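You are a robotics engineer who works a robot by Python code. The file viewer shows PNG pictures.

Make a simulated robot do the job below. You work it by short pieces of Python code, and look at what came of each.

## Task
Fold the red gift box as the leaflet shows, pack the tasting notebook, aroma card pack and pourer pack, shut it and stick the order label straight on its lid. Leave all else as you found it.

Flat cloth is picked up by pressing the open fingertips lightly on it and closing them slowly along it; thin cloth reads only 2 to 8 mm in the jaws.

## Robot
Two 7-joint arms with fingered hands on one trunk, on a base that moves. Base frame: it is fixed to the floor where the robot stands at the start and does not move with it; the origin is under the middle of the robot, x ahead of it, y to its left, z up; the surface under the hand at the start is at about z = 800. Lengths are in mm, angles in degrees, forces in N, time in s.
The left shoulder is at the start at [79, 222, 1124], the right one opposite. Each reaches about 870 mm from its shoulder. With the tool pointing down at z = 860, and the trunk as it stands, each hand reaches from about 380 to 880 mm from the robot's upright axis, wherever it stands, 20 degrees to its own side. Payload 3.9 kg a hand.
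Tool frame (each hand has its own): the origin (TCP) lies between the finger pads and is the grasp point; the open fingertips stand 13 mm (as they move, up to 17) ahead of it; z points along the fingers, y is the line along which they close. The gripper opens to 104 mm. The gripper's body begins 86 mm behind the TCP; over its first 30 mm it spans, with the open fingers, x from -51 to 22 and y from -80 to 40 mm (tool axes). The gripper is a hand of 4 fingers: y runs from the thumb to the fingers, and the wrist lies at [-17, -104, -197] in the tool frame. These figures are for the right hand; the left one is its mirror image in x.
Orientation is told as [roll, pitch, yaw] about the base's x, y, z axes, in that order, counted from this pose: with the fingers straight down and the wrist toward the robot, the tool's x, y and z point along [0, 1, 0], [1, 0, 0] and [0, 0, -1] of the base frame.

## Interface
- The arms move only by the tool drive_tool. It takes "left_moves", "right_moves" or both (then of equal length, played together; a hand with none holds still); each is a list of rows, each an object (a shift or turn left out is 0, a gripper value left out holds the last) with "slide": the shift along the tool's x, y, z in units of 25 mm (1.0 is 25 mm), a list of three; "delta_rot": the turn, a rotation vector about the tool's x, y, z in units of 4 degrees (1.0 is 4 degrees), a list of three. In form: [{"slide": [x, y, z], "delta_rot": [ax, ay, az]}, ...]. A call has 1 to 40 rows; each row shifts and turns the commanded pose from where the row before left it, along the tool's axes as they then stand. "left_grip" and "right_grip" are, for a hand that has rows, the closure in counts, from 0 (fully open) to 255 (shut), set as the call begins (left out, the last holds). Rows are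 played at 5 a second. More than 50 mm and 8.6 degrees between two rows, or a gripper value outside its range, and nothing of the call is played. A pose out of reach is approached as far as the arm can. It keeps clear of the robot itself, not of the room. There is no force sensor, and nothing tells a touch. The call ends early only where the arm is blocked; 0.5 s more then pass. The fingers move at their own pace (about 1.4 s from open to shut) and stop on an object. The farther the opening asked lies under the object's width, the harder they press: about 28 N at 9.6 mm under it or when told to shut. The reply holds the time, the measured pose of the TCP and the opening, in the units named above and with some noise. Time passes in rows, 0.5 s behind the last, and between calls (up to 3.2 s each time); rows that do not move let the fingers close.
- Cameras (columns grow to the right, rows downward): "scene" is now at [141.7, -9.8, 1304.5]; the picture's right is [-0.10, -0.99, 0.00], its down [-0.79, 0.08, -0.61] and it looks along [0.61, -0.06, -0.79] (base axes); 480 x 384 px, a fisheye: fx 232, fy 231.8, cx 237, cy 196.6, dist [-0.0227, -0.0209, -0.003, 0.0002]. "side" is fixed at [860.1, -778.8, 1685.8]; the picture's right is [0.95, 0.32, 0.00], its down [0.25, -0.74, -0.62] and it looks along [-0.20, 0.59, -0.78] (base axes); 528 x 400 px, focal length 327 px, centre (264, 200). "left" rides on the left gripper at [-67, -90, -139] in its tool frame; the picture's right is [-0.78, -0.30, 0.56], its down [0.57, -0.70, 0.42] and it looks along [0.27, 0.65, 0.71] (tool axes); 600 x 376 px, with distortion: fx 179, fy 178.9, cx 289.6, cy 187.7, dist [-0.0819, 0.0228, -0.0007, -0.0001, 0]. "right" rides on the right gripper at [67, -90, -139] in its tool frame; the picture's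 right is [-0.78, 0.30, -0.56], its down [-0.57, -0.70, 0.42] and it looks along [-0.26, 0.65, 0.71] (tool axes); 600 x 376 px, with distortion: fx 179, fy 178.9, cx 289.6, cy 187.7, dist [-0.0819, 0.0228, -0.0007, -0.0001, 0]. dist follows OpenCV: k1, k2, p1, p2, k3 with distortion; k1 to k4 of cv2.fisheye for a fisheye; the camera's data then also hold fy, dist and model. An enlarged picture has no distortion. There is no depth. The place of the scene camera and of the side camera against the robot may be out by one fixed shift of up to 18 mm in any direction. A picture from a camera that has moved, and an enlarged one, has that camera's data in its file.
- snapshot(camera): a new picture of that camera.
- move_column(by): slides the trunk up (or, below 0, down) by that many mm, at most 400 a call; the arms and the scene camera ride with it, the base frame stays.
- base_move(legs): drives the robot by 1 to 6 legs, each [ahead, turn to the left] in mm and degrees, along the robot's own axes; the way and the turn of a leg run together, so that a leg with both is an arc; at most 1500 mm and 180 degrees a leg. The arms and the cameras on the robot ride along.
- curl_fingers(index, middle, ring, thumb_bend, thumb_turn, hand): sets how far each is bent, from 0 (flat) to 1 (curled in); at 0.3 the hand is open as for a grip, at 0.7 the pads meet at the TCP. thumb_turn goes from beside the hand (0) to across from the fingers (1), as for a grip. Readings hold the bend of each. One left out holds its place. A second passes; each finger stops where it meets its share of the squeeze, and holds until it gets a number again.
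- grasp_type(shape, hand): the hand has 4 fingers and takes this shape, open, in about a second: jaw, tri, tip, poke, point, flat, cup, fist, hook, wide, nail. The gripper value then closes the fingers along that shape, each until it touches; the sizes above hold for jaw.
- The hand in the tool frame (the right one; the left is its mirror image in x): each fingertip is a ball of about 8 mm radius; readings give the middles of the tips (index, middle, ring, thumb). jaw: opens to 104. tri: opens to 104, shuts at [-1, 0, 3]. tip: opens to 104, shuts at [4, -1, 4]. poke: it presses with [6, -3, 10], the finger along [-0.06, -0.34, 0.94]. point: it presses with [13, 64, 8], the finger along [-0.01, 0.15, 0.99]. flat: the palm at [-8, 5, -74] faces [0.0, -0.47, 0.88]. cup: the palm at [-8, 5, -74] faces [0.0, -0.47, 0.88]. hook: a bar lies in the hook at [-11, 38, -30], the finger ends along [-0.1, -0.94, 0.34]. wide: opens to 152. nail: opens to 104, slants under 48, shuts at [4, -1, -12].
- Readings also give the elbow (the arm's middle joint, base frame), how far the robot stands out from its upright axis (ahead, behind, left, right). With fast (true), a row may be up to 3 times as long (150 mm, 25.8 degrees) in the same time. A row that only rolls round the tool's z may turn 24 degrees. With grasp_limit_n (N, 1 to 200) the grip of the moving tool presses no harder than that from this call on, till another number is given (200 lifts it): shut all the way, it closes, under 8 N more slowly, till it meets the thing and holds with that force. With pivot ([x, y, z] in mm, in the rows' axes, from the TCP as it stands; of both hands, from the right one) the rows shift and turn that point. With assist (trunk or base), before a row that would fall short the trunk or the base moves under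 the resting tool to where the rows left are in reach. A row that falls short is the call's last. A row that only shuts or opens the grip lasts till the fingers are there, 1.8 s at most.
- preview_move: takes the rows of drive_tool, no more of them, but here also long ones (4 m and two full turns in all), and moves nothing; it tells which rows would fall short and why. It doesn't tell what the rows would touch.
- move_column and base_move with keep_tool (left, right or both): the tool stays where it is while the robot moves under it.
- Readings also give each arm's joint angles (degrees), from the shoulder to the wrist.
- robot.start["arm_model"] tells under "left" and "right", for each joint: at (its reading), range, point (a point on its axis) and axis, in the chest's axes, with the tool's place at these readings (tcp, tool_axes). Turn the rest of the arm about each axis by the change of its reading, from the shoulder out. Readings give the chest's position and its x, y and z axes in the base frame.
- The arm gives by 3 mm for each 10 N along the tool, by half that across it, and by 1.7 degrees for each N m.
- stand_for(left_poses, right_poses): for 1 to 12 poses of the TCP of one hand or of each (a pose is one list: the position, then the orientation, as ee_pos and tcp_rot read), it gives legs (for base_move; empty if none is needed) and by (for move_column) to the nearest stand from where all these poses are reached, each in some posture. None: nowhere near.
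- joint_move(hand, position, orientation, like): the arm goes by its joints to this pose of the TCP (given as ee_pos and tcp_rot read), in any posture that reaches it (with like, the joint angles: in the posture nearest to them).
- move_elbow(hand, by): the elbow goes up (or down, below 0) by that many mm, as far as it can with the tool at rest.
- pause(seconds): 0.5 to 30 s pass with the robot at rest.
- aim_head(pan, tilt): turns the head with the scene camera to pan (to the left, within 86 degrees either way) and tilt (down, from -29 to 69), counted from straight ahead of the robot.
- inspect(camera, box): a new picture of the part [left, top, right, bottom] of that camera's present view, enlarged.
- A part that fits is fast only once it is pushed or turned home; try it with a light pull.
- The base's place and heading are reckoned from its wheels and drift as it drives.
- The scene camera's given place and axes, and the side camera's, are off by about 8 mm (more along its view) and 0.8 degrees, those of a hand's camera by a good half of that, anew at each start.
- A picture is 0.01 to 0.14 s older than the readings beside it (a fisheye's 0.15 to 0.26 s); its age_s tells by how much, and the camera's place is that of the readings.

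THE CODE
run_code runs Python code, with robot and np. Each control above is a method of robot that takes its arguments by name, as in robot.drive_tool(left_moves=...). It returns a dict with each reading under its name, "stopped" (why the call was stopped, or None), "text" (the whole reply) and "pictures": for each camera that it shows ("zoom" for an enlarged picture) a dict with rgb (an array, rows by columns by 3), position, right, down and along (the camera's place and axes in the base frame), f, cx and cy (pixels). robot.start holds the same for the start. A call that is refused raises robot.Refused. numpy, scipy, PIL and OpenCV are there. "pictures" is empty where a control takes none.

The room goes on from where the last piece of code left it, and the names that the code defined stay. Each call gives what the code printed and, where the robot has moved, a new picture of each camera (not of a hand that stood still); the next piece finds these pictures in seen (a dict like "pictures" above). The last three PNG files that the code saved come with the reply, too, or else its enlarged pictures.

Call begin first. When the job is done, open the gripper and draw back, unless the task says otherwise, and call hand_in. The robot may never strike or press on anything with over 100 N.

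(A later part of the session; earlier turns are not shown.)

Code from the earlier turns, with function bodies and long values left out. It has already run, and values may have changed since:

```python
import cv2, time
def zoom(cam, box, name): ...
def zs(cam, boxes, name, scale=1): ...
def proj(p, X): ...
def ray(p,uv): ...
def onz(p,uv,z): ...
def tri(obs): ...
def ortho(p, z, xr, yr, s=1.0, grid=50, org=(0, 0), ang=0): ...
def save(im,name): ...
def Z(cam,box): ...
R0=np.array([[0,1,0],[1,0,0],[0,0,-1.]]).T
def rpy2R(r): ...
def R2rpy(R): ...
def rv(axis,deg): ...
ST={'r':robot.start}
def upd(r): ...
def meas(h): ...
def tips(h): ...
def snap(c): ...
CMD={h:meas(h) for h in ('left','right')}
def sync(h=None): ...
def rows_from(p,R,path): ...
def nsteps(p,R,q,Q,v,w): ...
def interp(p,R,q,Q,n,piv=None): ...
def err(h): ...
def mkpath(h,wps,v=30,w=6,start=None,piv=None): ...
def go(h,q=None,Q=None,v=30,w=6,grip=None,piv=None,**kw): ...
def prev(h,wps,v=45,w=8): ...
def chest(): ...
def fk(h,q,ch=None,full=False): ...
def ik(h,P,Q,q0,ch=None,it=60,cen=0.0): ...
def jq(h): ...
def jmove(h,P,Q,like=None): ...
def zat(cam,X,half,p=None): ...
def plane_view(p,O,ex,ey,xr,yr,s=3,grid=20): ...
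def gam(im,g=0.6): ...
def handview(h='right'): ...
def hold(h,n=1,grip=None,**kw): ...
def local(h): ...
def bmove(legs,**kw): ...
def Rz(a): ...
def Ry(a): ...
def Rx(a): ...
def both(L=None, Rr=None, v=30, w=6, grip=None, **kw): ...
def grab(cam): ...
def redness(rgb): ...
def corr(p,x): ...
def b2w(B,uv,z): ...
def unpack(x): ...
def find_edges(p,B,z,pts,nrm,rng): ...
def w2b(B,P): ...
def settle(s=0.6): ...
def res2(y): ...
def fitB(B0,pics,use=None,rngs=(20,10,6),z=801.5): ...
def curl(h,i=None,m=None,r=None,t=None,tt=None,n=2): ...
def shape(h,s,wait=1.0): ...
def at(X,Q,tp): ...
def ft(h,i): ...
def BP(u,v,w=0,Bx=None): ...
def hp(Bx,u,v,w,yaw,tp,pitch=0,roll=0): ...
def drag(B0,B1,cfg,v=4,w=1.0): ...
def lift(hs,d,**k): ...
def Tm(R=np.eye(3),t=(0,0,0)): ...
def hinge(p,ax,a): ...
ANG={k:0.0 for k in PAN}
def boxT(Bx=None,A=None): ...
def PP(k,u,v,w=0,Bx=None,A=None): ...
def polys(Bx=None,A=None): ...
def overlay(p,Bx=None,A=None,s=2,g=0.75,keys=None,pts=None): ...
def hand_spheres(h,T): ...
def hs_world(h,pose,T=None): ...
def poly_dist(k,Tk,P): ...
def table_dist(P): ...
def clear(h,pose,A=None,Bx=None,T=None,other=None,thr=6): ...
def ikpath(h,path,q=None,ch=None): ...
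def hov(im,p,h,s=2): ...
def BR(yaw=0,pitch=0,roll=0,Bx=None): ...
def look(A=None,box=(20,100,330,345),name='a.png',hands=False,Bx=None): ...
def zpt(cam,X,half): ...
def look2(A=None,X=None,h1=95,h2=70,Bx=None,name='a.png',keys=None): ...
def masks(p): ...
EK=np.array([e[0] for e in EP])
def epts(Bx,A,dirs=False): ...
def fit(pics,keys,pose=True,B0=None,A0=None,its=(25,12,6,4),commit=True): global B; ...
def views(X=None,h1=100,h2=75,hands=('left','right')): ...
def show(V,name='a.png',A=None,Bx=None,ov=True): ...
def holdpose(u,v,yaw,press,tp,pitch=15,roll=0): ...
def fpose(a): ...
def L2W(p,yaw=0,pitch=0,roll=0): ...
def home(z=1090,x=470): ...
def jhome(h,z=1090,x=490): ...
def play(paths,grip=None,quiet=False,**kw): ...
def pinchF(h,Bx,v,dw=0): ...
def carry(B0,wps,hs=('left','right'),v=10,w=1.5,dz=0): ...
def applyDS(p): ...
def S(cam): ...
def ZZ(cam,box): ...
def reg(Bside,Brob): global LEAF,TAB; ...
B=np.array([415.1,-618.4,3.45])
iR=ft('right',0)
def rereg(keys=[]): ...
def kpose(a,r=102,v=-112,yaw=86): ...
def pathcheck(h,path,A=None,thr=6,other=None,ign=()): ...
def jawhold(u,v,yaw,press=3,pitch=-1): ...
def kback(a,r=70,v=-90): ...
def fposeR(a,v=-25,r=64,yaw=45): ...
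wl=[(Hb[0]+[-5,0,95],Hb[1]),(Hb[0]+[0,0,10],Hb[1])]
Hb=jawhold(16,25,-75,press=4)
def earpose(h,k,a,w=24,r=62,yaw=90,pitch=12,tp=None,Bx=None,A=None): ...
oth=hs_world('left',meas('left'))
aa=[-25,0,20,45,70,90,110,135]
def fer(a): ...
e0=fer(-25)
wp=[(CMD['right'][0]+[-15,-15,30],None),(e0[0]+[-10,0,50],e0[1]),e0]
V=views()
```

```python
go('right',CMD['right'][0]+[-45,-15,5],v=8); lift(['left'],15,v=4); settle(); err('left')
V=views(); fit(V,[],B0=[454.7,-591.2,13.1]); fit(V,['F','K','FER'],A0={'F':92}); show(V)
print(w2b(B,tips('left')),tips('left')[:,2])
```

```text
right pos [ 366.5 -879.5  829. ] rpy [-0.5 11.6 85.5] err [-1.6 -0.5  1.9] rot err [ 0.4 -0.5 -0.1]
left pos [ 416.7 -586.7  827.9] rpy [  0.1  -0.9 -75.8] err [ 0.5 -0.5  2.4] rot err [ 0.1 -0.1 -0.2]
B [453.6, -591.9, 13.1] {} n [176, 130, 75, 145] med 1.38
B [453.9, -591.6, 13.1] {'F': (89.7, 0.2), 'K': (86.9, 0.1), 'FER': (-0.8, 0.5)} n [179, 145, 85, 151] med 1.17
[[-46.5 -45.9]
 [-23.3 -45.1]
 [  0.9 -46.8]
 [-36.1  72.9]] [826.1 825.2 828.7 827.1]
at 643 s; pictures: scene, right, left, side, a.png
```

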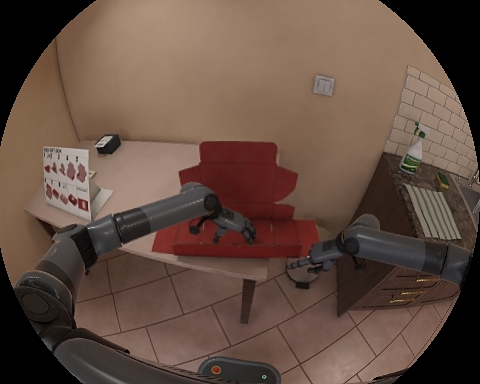

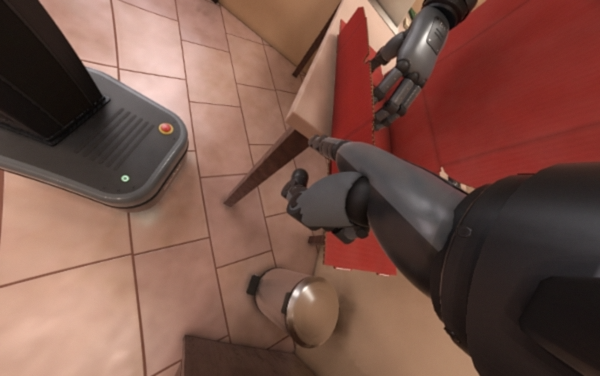

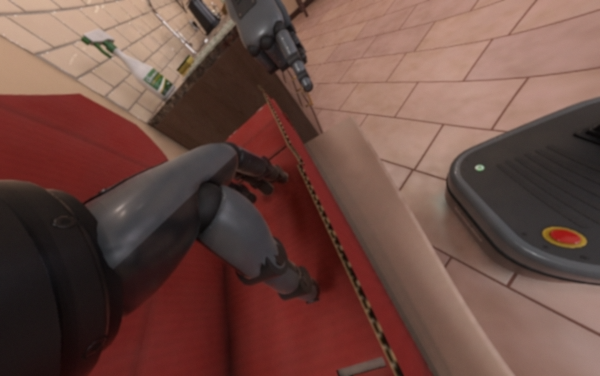

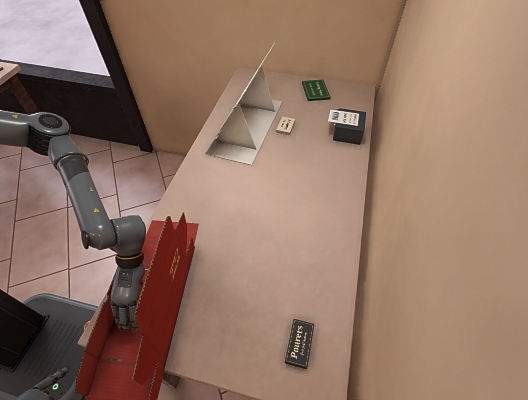

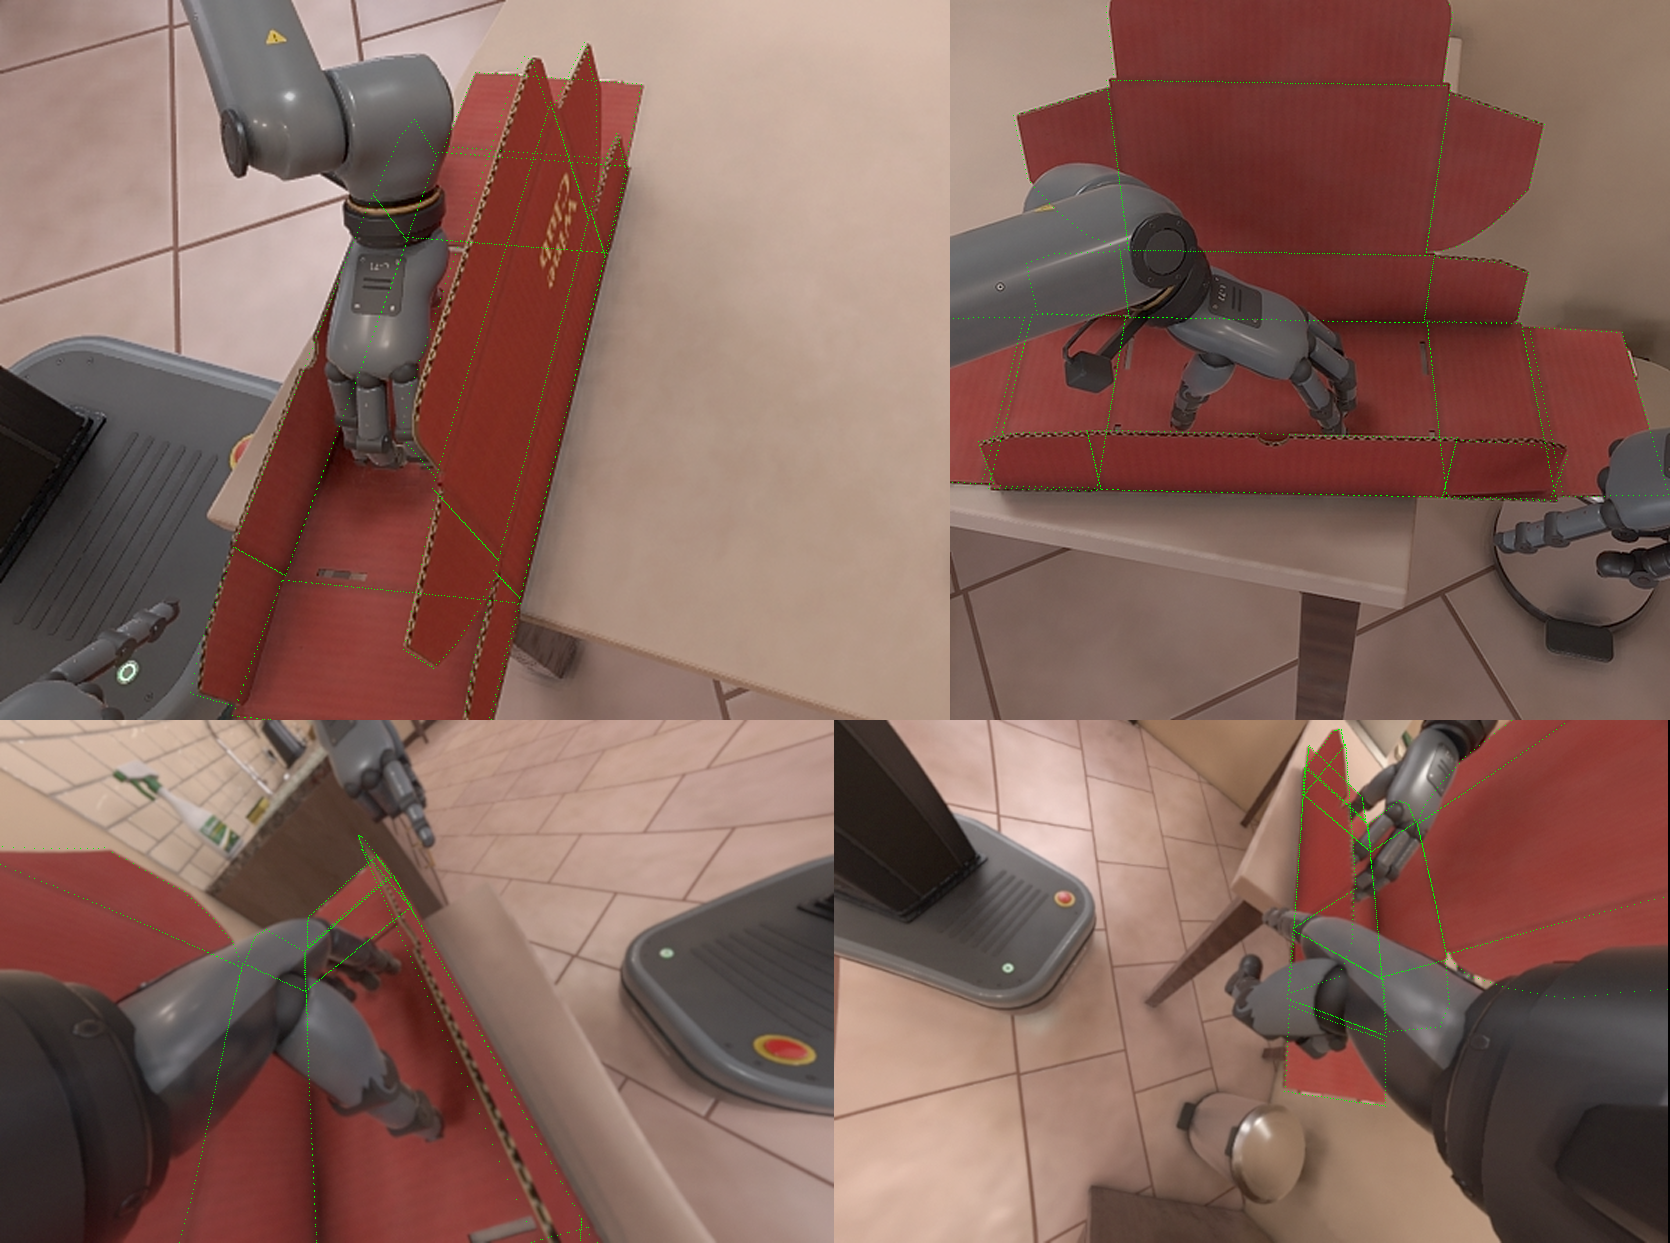

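```python
def avgerr(h,n=3):
    E=[]
    for i in range(n): settle(0.5); E.append(meas(h)[0]-CMD[h][0])
    return np.mean(E,0)
def press(h,pose,d):
    # pose: nominal touching pose
    go(h,pose[0]+[0,0,8],pose[1],v=10,quiet=True); e0=avgerr(h)
    go(h,pose[0]-e0*[1,1,1]-[0,0,d],v=3,quiet=True); e1=avgerr(h,2)
    print('press',h,'air',e0,'give',e1-e0,'tips z',tips(h)[:,2]); 
    return e1-e0
ANG['FER']=0
Hh=jawhold(-15,8,-85,press=0); print(clear('left',Hh,{'FER':135},thr=15))
press('left',Hh,7.5)
e0=fer(-25); go('right',*e0,v=12)
play({'right':[fer(a) for a in np.arange(-20,61,5)]}); settle(); err('left')
V=views(); fit(V,['F'],A0={'FER':58},commit=False); show(V,A={'FER':60})
```

```text
['base:middle3 2', 'FER:index2 11', 'table:middle3 4']
press left air [-0.4 -0.6  2.1] give [0.  1.5 6.2] tips z [812.8 812.4 815.8 811.7]
right pos [ 390.  -891.6  826. ] rpy [-0.4 11.9 87.7] err [-3.3 -0.   4.1] rot err [ 0.1 -0.4 -0.4]
right pos [ 483.9 -860.9  825. ] rpy [-0.5 11.9 95.7] err [-2.3 -2.8  2.7] rot err [ 0.1 -0.5 -0.3]
left pos [ 437.2 -586.5  813.4] rpy [  0.6  -1.6 -72.1] err [-0.7  0.2  8.5] rot err [-0.4 -0.8 -0.2]
B [454.7, -591.7, 13.1] {'F': (86.5, 0.1)} n [189, 155, 111, 194] med 0.90
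at 663 s; pictures: scene, right, left, side, a.png
```

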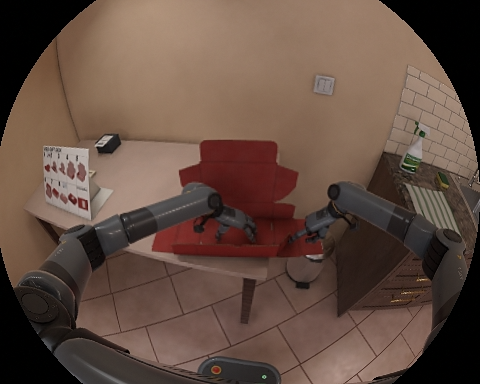

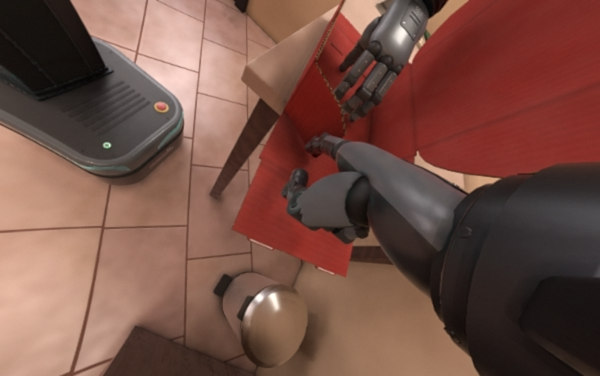

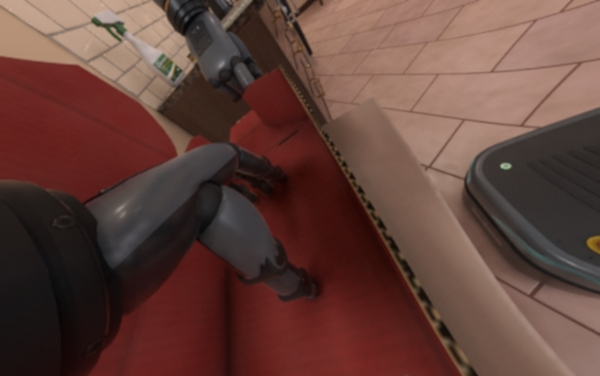

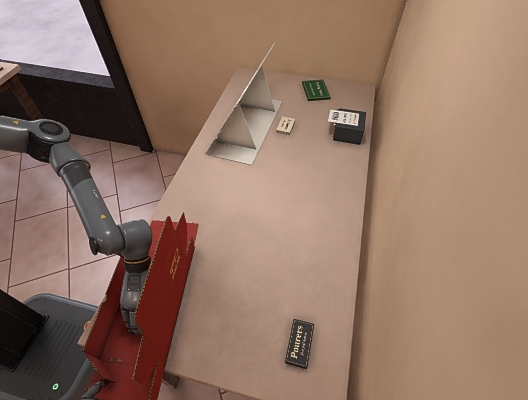

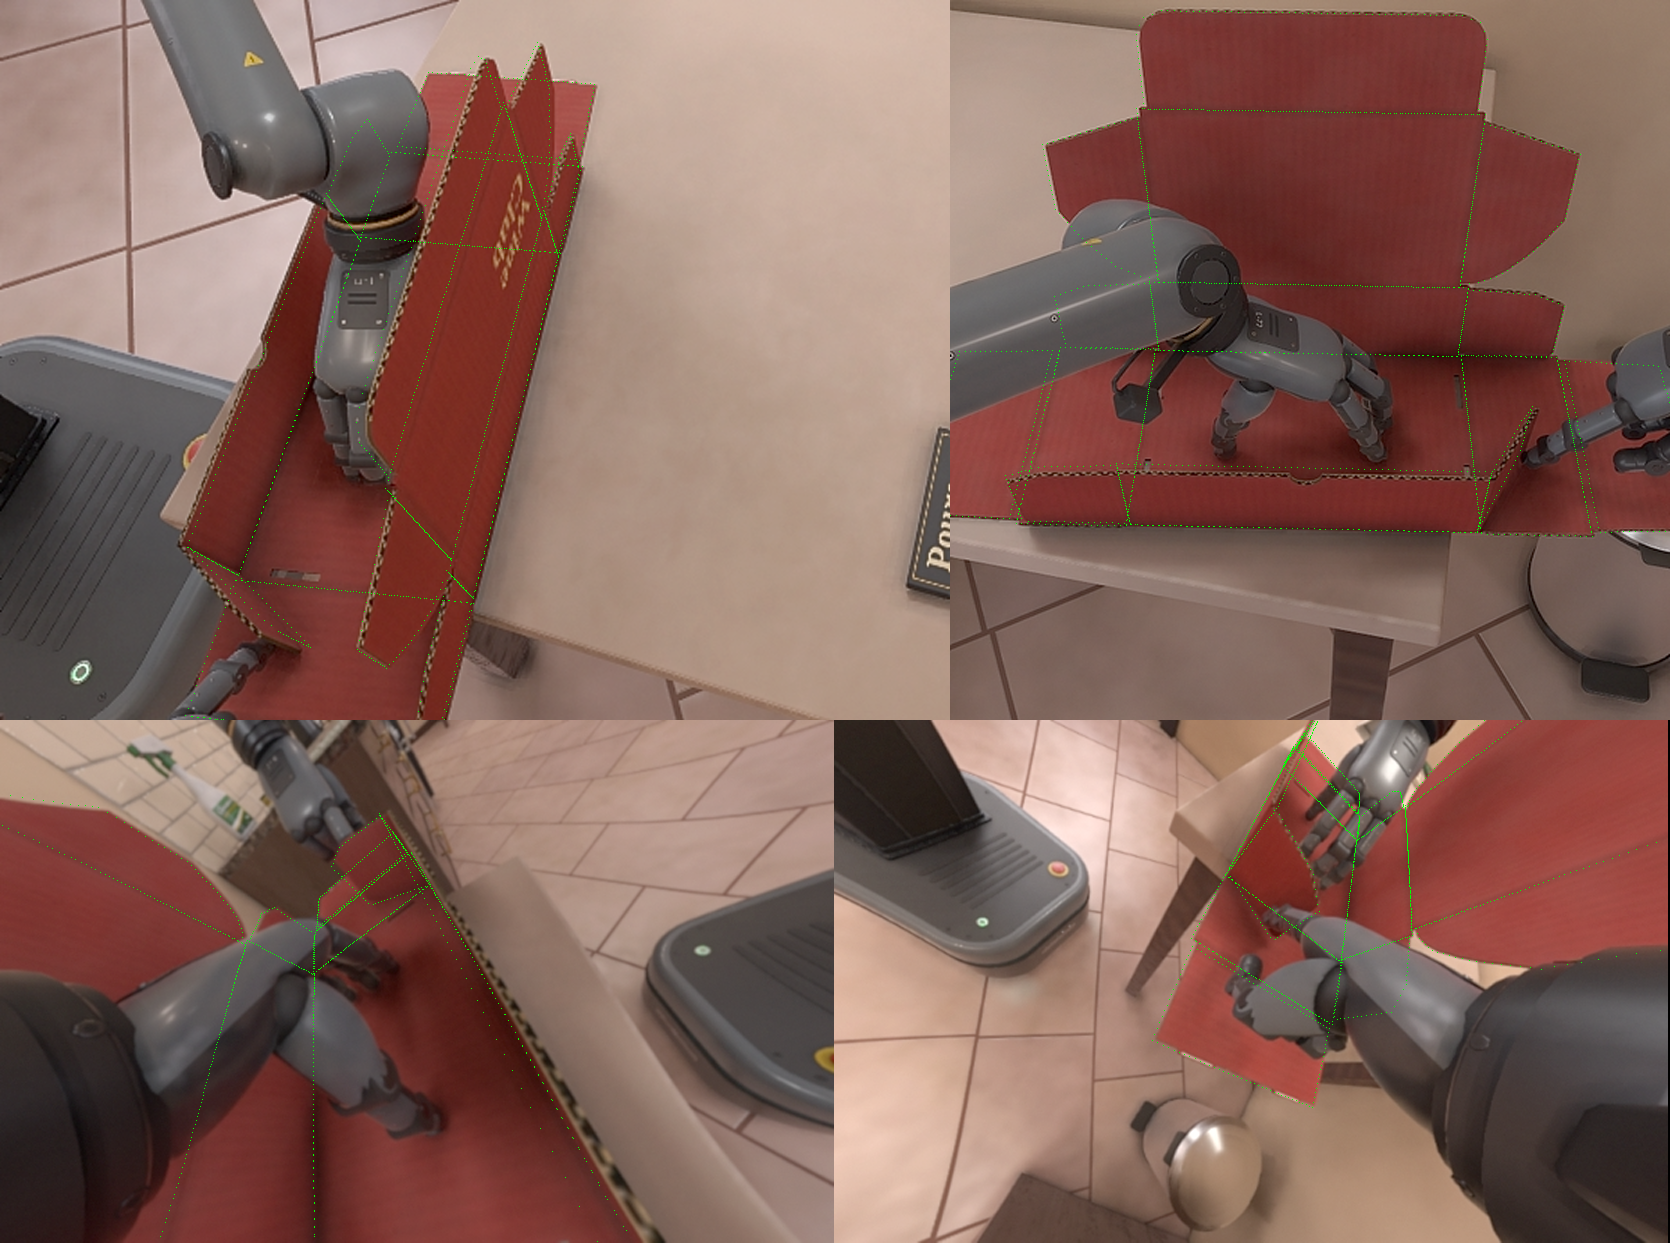

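```python
def scan(V,k,lo,hi,A=None,panels=None,step=1.0):
    panels=panels or [k]; m=np.isin(EK,panels); G=[]
    for p in V:
        g=cv2.GaussianBlur(np.log(p['rgb'].astype(np.float32)+20),(0,0),0.9)
        G.append((np.stack([cv2.Sobel(g[...,c],cv2.CV_32F,1,0) for c in range(3)],-1),np.stack([cv2.Sobel(g[...,c],cv2.CV_32F,0,1) for c in range(3)],-1),masks(p)[1]))
    aa=np.arange(lo,hi+.01,step); sc=np.zeros((len(V),len(aa)))
    for j,a in enumerate(aa):
        AA=dict(A or {}); AA[k]=a; X,D=epts(B,AA,True); X=X[m];D=D[m]; X=np.vstack([X+D*s for s in (-2.3,0,2.3)]); D=np.vstack([D]*3)
        for i,(p,(gx,gy,unk)) in enumerate(zip(V,G)):
            uv=proj(p,X); t=proj(p,X+D)-uv; t/=np.linalg.norm(t,axis=1,keepdims=True)+1e-9; H,W=unk.shape
            ok=(uv[:,0]>1)&(uv[:,0]<W-2)&(uv[:,1]>1)&(uv[:,1]<H-2); ii=np.round(uv[ok]).astype(int)
            e=np.abs(-gx[ii[:,1],ii[:,0]]*t[ok,1:2]+gy[ii[:,1],ii[:,0]]*t[ok,0:1]).mean(1)
            sc[i,j]=np.minimum(e,0.5)[~unk[ii[:,1],ii[:,0]]].sum()/len(X)
    tot=sc.sum(0); print(k,'best',aa[tot.argmax()],'per view',aa[sc.argmax(1)],np.round((sc.max(1)-np.median(sc,1))*100,1)); return aa[tot.argmax()]
play({'right':[fer(a) for a in np.arange(65,131,5)]}); settle(); err('left')
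V=views(); scan(V,'FER',100,150)
play({'right':[fer(a) for a in np.arange(125,54,-5)]},quiet=True); settle(1)
V=views(X=BP(0,-80,40),h1=70,h2=45); ANG['FER']=scan(V,'FER',60,120); show(V)
```

```text
right pos [ 494.1 -780.2  824.7] rpy [ -0.5  12.  107.9] err [-0.7 -1.4  2.4] rot err [ 0.2 -0.5 -0.1]
left pos [ 437.4 -586.7  813.4] rpy [  0.6  -1.6 -72.2] err [-0.5 -0.   8.5] rot err [-0.4 -0.8 -0.3]
FER best 141.0 per view [148. 129. 141. 135.] [ 6.4  7.8 11.8  8. ]
FER best 98.0 per view [101.  98.  95. 108.] [12.3 14.8  4.6 14. ]
at 682 s; pictures: scene, right, side, a.png
```

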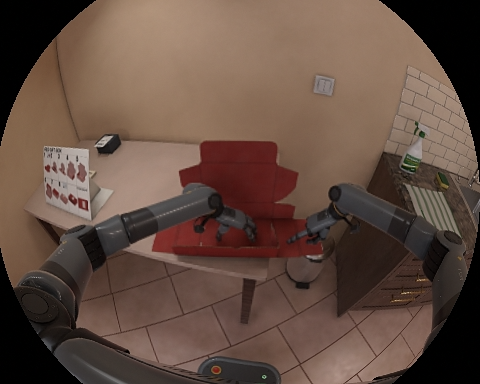

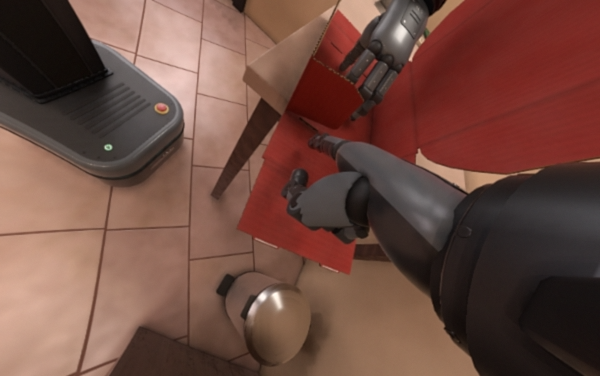

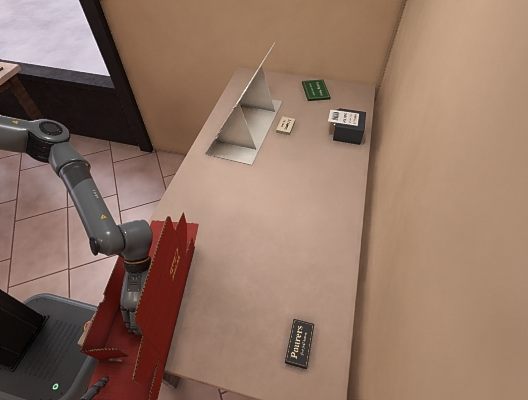

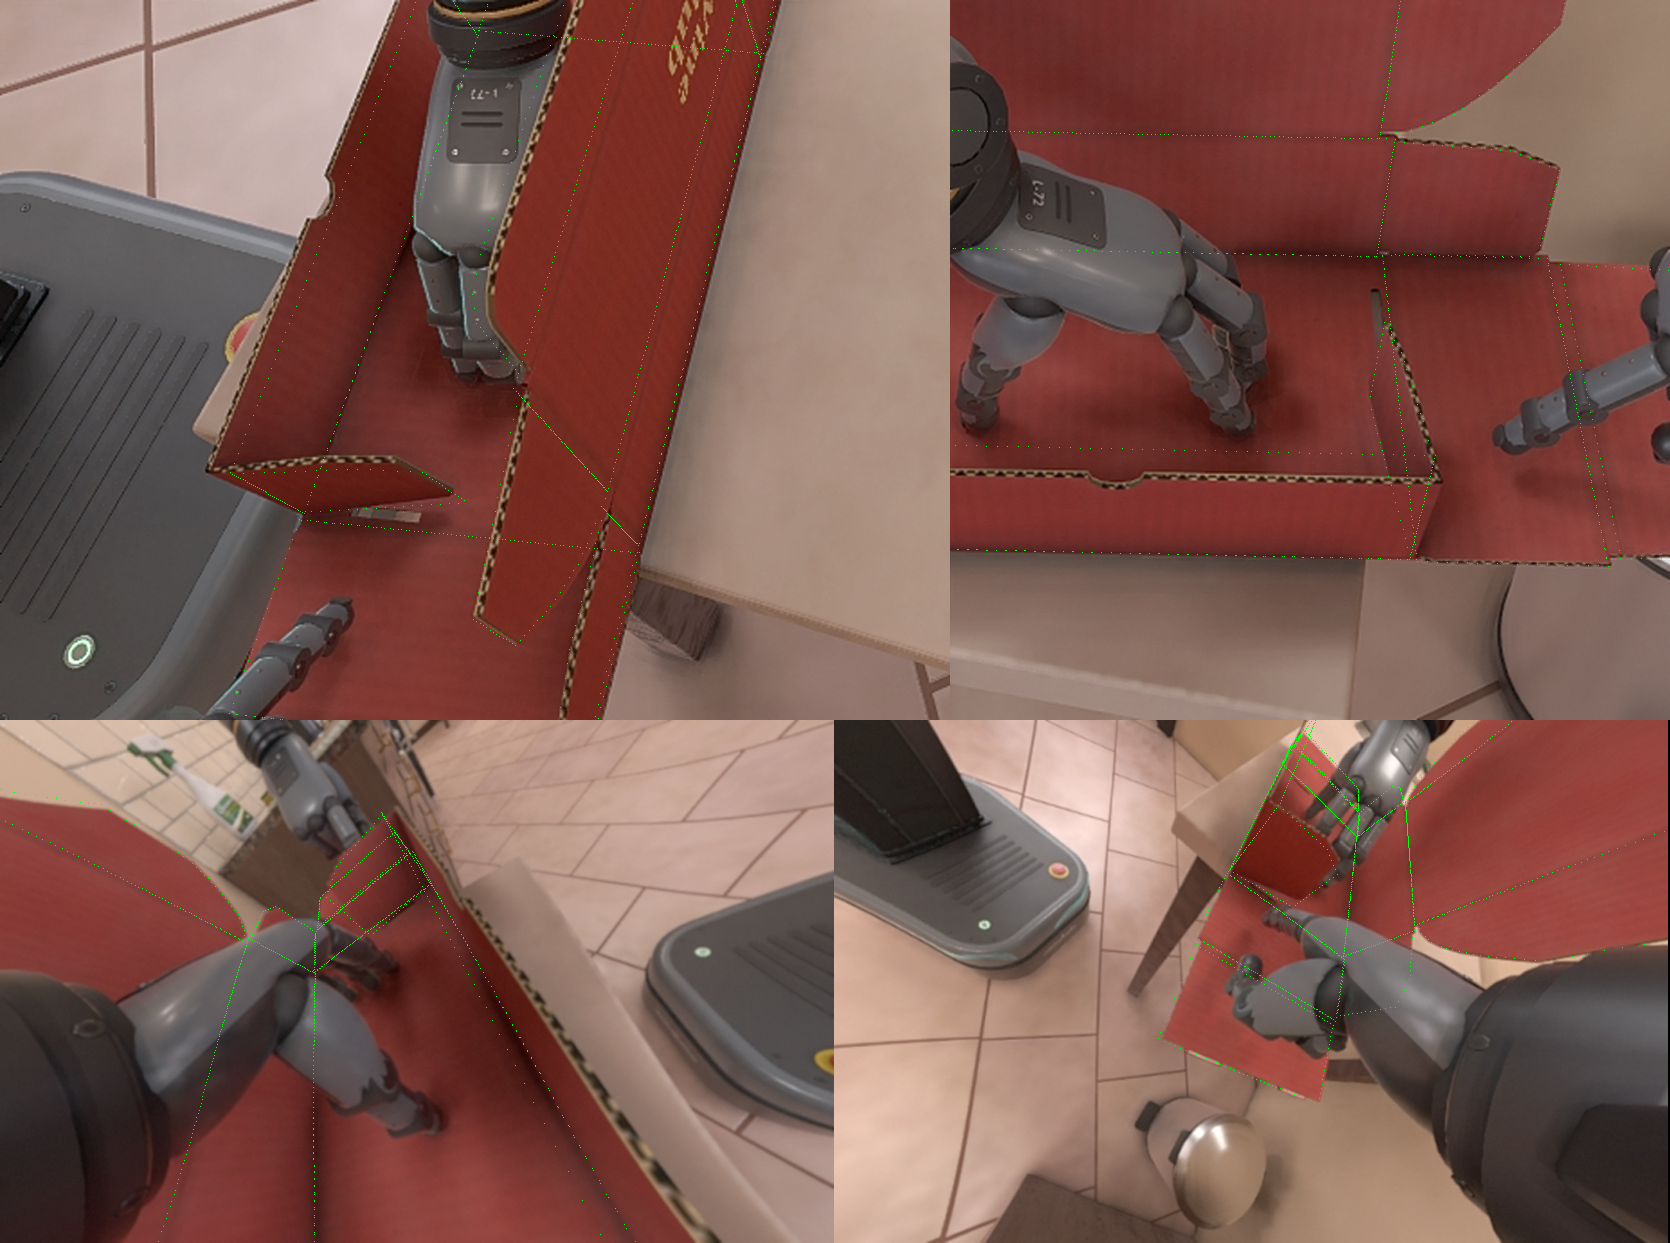

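```python
ANG.update(FER=97,F=88)
lift(['left'],15,v=3)
tr=[(CMD['right'][0]+[-20,-60,110],None),(np.array([330,-930,1000.]),Rz(70)@R0)]
tl=[(CMD['left'][0]+[-5,0,100],None),(np.array([300,-480,1000.]),Rz(-60)@R0)]
pathcheck('right',mkpath('right',tr),thr=20); pathcheck('left',mkpath('left',tl),thr=20); prev('right',tr); prev('left',tl)
```

```text
right n 10 {}
left n 11 {}
every row is in reach
right fingertips at the last pose, as now bent (base frame): [[344.0, -835.0, 1026.0], [335.0, -941.0, 1058.0], [352.0, -950.0, 1063.0], [320.0, -896.0, 1028.0]]
every row is in reach
left fingertips at the last pose, as now bent (base frame): [[318.0, -538.0, 999.0], [339.0, -527.0, 998.0], [360.0, -515.0, 1002.0], [270.0, -428.0, 1000.0]]
at 685 s; pictures: scene, left, side
```

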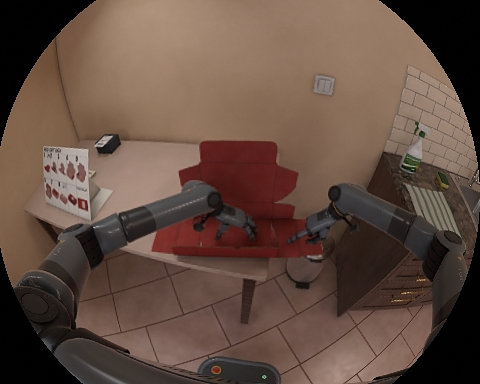

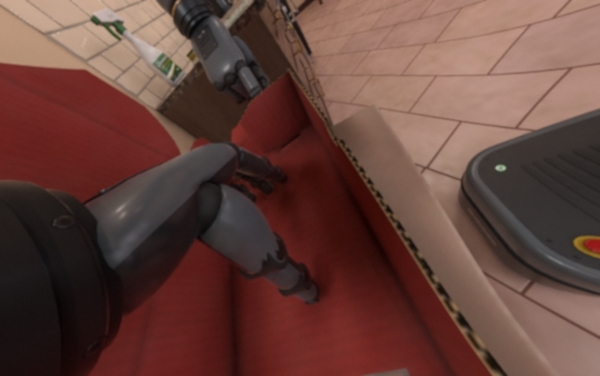

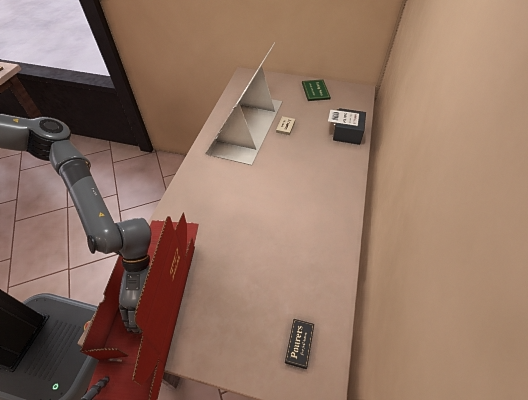

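```python
tr=[(CMD['right'][0]+[-20,-70,110],None)]; tl=[(CMD['left'][0]+[-12,0,110],None)]
play({'right':mkpath('right',tr,v=20),'left':mkpath('left',tl,v=20)})
print(clear('left',CMD['left'],thr=40),clear('right',CMD['right'],thr=40))
upd(robot.base_move(legs=[[145,8]],keep_tool='both')); sync(); print(ST['r']['robot x, y, heading'],jq('left'),jq('right'))
upd(robot.aim_head(pan=0,tilt=55))
V=rereg(['K','F'])
def ker(a): return earpose('right','KER',a,yaw=np.interp(a,[20,130],[80,62]),pitch=10,tp=iR,A={'K':90})
Hh=jawhold(-15,12,-85,press=0); oth=hs_world('left',Hh)
aa=[-22,0,20,45,70,90,110,128]
pathcheck('right',[ker(a) for a in aa],A=[{'KER':max(a,0),'K':90 if a>0 else 86} for a in aa],thr=10,other=oth)
e0=ker(-22); o=Rz(B[2])@[0,-60,0]
wp=[(e0[0]+o+[0,0,40],e0[1]),(e0[0]+o*0.5,e0[1]),e0]
pathcheck('right',mkpath('right',wp),thr=15); prev('right',wp+[ker(a) for a in aa]); prev('left',[Hh])
```

```text
right pos [ 460.9 -937.   935.6] rpy [-0.2 11.9 95. ] err [-1.  -3.6  3.3] rot err [ 0.1 -0.2 -0.1]
left pos [ 428.2 -588.1  932.5] rpy [  0.1  -1.  -72.1] err [ 2.3 -1.4  2.6] rot err [ 0.  -0.1 -0.2]
[] []
[15.6, -706.6, 12.7] [ 37.8  55.7 -56.2 125.1  71.8 -54.8 -17.4] [ 49.8 103.  -73.8 129.4 108.8 -44.8 -56.3]
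B [455.8, -592.8, 13.2] {'K': (86.3, 0.1), 'F': (82.1, 0.2)} n [182] med 0.43
B [457.0, -590.7, 12.9] {'K': (86.9, 0.0), 'F': (80.5, 0.2)} n [109, 42, 273] med 1.07
right n 8 {'KER:index2': (-5.0, 1), 'KER:index3': (0.0, 3)}
right n 10 {}
every row is in reach
right fingertips at the last pose, as now bent (base frame): [[507.0, -680.0, 826.0], [510.0, -780.0, 875.0], [527.0, -787.0, 880.0], [490.0, -742.0, 839.0]]
every row is in reach
left fingertips at the last pose, as now bent (base frame): [[448.0, -642.0, 812.0], [470.0, -636.0, 811.0], [493.0, -629.0, 815.0], [423.0, -525.0, 812.0]]
at 693 s; pictures: scene, right, left, side, 730_zoom.png, 732_zoom.png, 736_zoom.png
```

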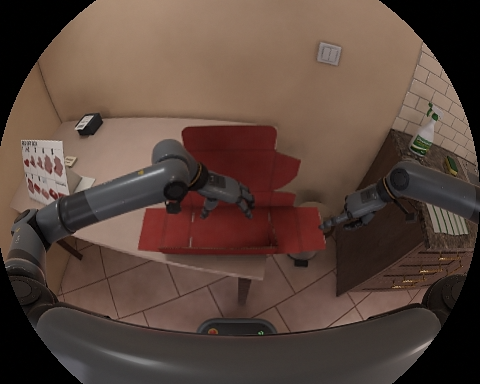

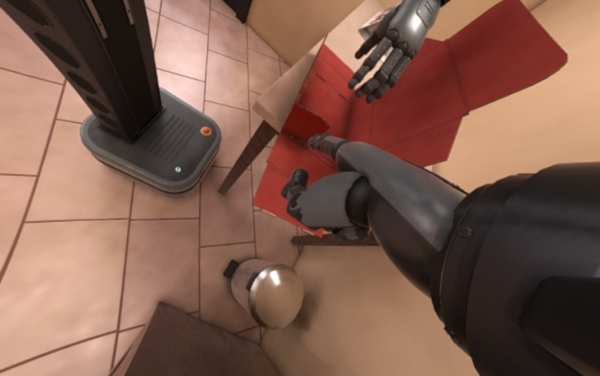

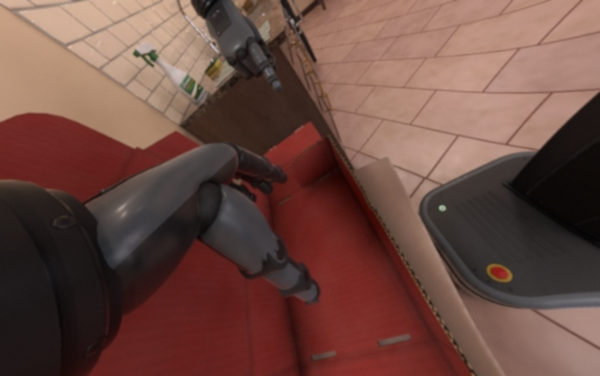

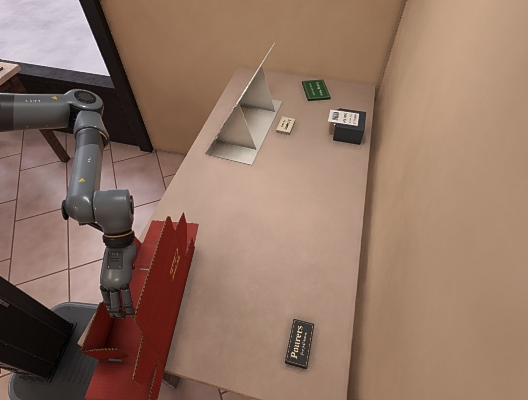

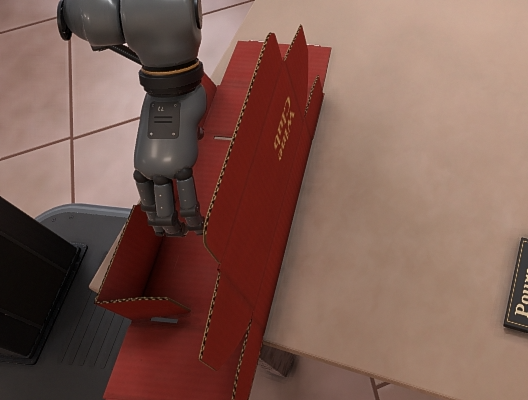

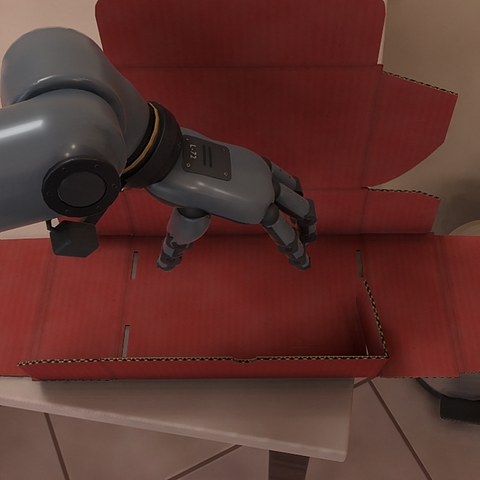

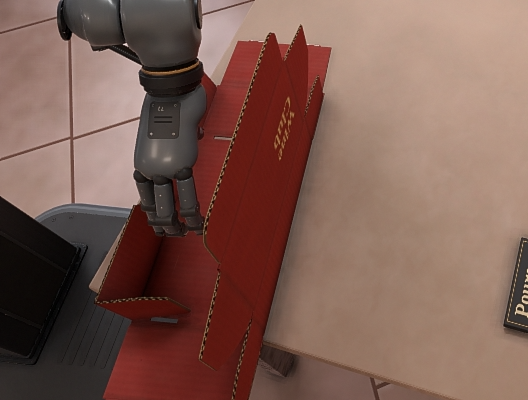

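```python
ANG['F']=82
def ker(a): return earpose('right','KER',a,yaw=np.interp(a,[20,130],[87,62]),pitch=10,tp=iR,A={'K':89})
e0=ker(-22); wp=[(e0[0]+o+[0,0,40],e0[1]),(e0[0]+o*0.5,e0[1]),e0]
pathcheck('right',mkpath('right',wp),thr=15); r=prev('right',wp+[ker(a) for a in aa])
assert 'every row' in r['text']
go('left',Hh[0]+[0,0,60],Hh[1],v=15,quiet=True); press('left',Hh,7.5)
play({'right':mkpath('right',wp,v=18)})
play({'right':[ker(a) for a in np.arange(-18,58,5)]}); settle(); err('left')
V=views(X=BP(30,-80,60),h1=80,h2=60); fit(V,['K'],A0={'KER':55},commit=False); show(V,A={'KER':55,'K':90})
```

```text
right n 10 {}
every row is in reach
right fingertips at the last pose, as now bent (base frame): [[508.0, -680.0, 826.0], [511.0, -780.0, 876.0], [528.0, -787.0, 881.0], [490.0, -742.0, 840.0]]
press left air [ 3.4  0.3 -1.5] give [-1.  -0.   6.4] tips z [812.6 811.5 815.5 810.5]
right pos [ 644.9 -838.7  817. ] rpy [-0.1 10.2 99.6] err [ 0.1 -4.1 -1.1] rot err [-0.2 -0.1 -0.2]
right pos [ 551.4 -845.7  819.8] rpy [-0.2  9.6 91.7] err [ 0.3 -0.2  0.4] rot err [ 0.4 -0.2  0.3]
left pos [ 439.4 -583.5  813.9] rpy [  0.3  -1.6 -72.1] err [ 3.1 -0.9  5.4] rot err [-0.5 -0.5  0. ]
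B [456.3, -589.5, 12.9] {'K': (93.3, 0.1)} n [131, 102, 48, 105] med 0.73
at 713 s; pictures: scene, right, left, side, a.png
```

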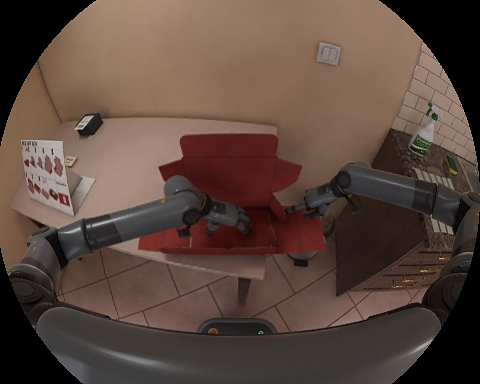

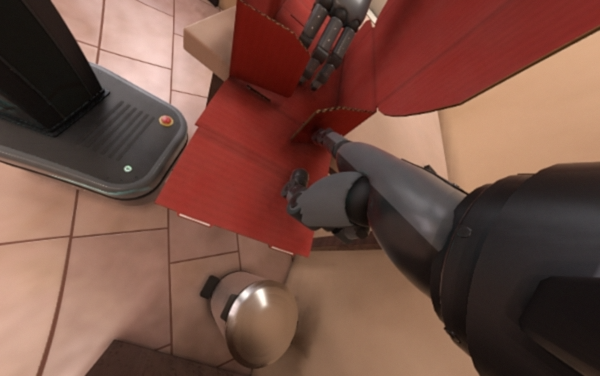

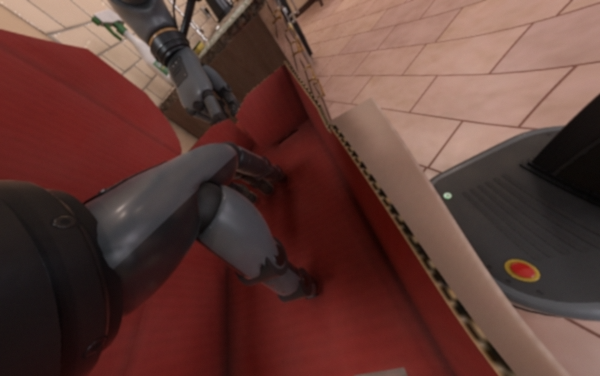

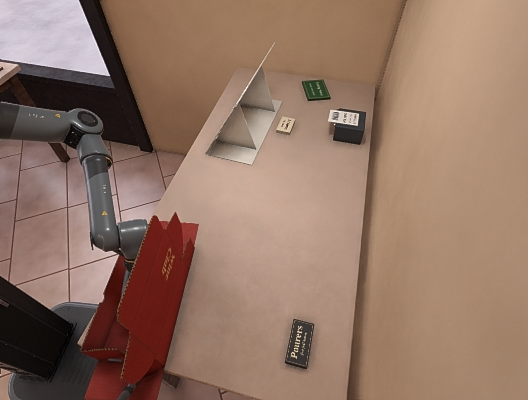

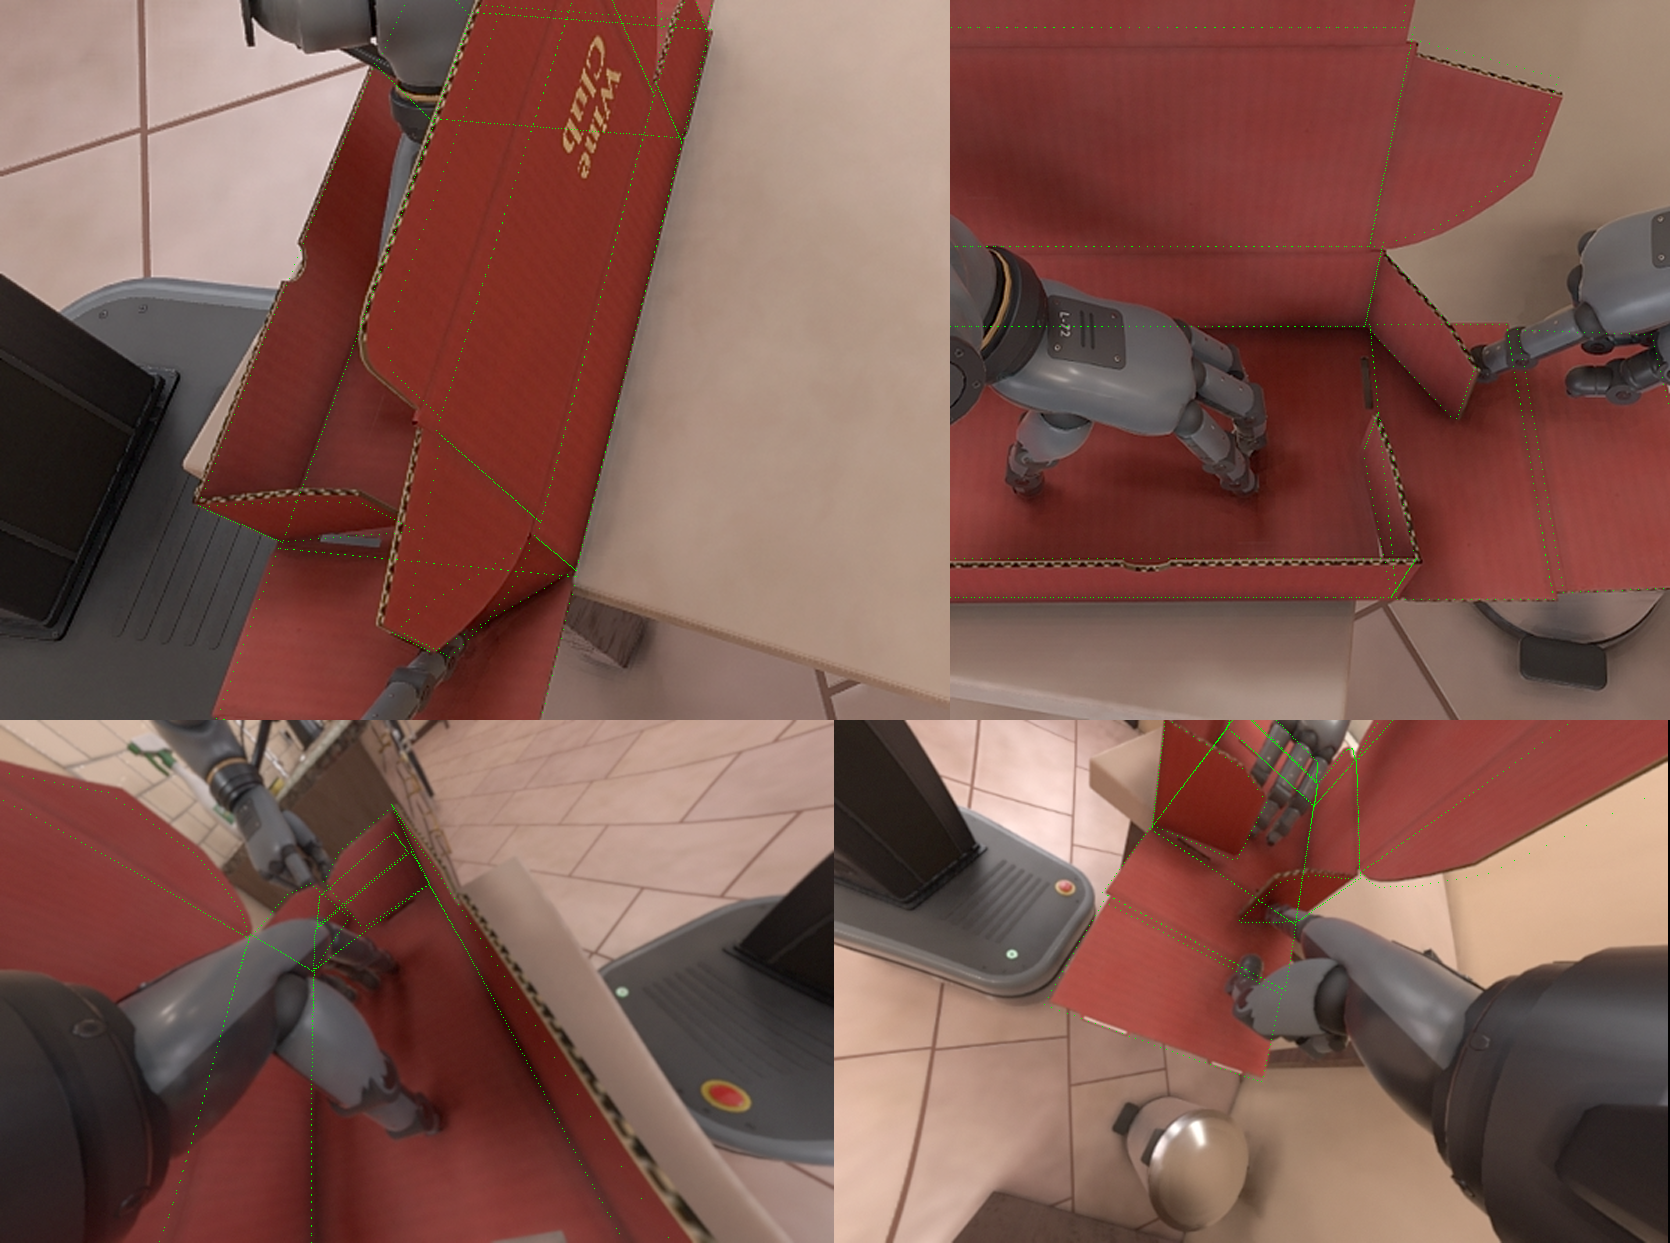

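```python
play({'right':[ker(a) for a in np.arange(61,126.1,5)]}); settle(); err('left')
V=views(X=BP(30,-80,60),h1=80,h2=60); fit(V,['K'],A0={'KER':124},commit=False); scan(V,'KER',100,150)
play({'right':[ker(a) for a in np.arange(121,60,-5)]},quiet=True); settle(1)
V=views(X=BP(30,-80,60),h1=80,h2=60); fit(V,['K'],A0={'KER':92}); ANG['KER']=scan(V,'KER',60,120); show(V)
```

```text
right pos [ 501.  -783.9  819.7] rpy [-0.1  9.9 75.8] err [ 2.6 -3.1  0.1] rot err [ 0.1 -0.1  0. ]
left pos [ 439.2 -583.7  814. ] rpy [  0.3  -1.6 -72.1] err [ 2.9 -1.1  5.5] rot err [-0.5 -0.5  0. ]
B [456.5, -590.4, 12.8] {'K': (88.0, 0.1)} n [133, 117, 49, 89] med 0.70
KER best 117.0 per view [124. 116. 132. 119.] [ 6.6 17.   4.2 13. ]
B [456.6, -589.8, 12.8] {'K': (87.8, 0.1)} n [133, 83, 49, 105] med 0.63
KER best 95.0 per view [95. 95. 97. 91.] [10.6 20.5 12.4 19.4]
at 733 s; pictures: scene, right, side, a.png
```

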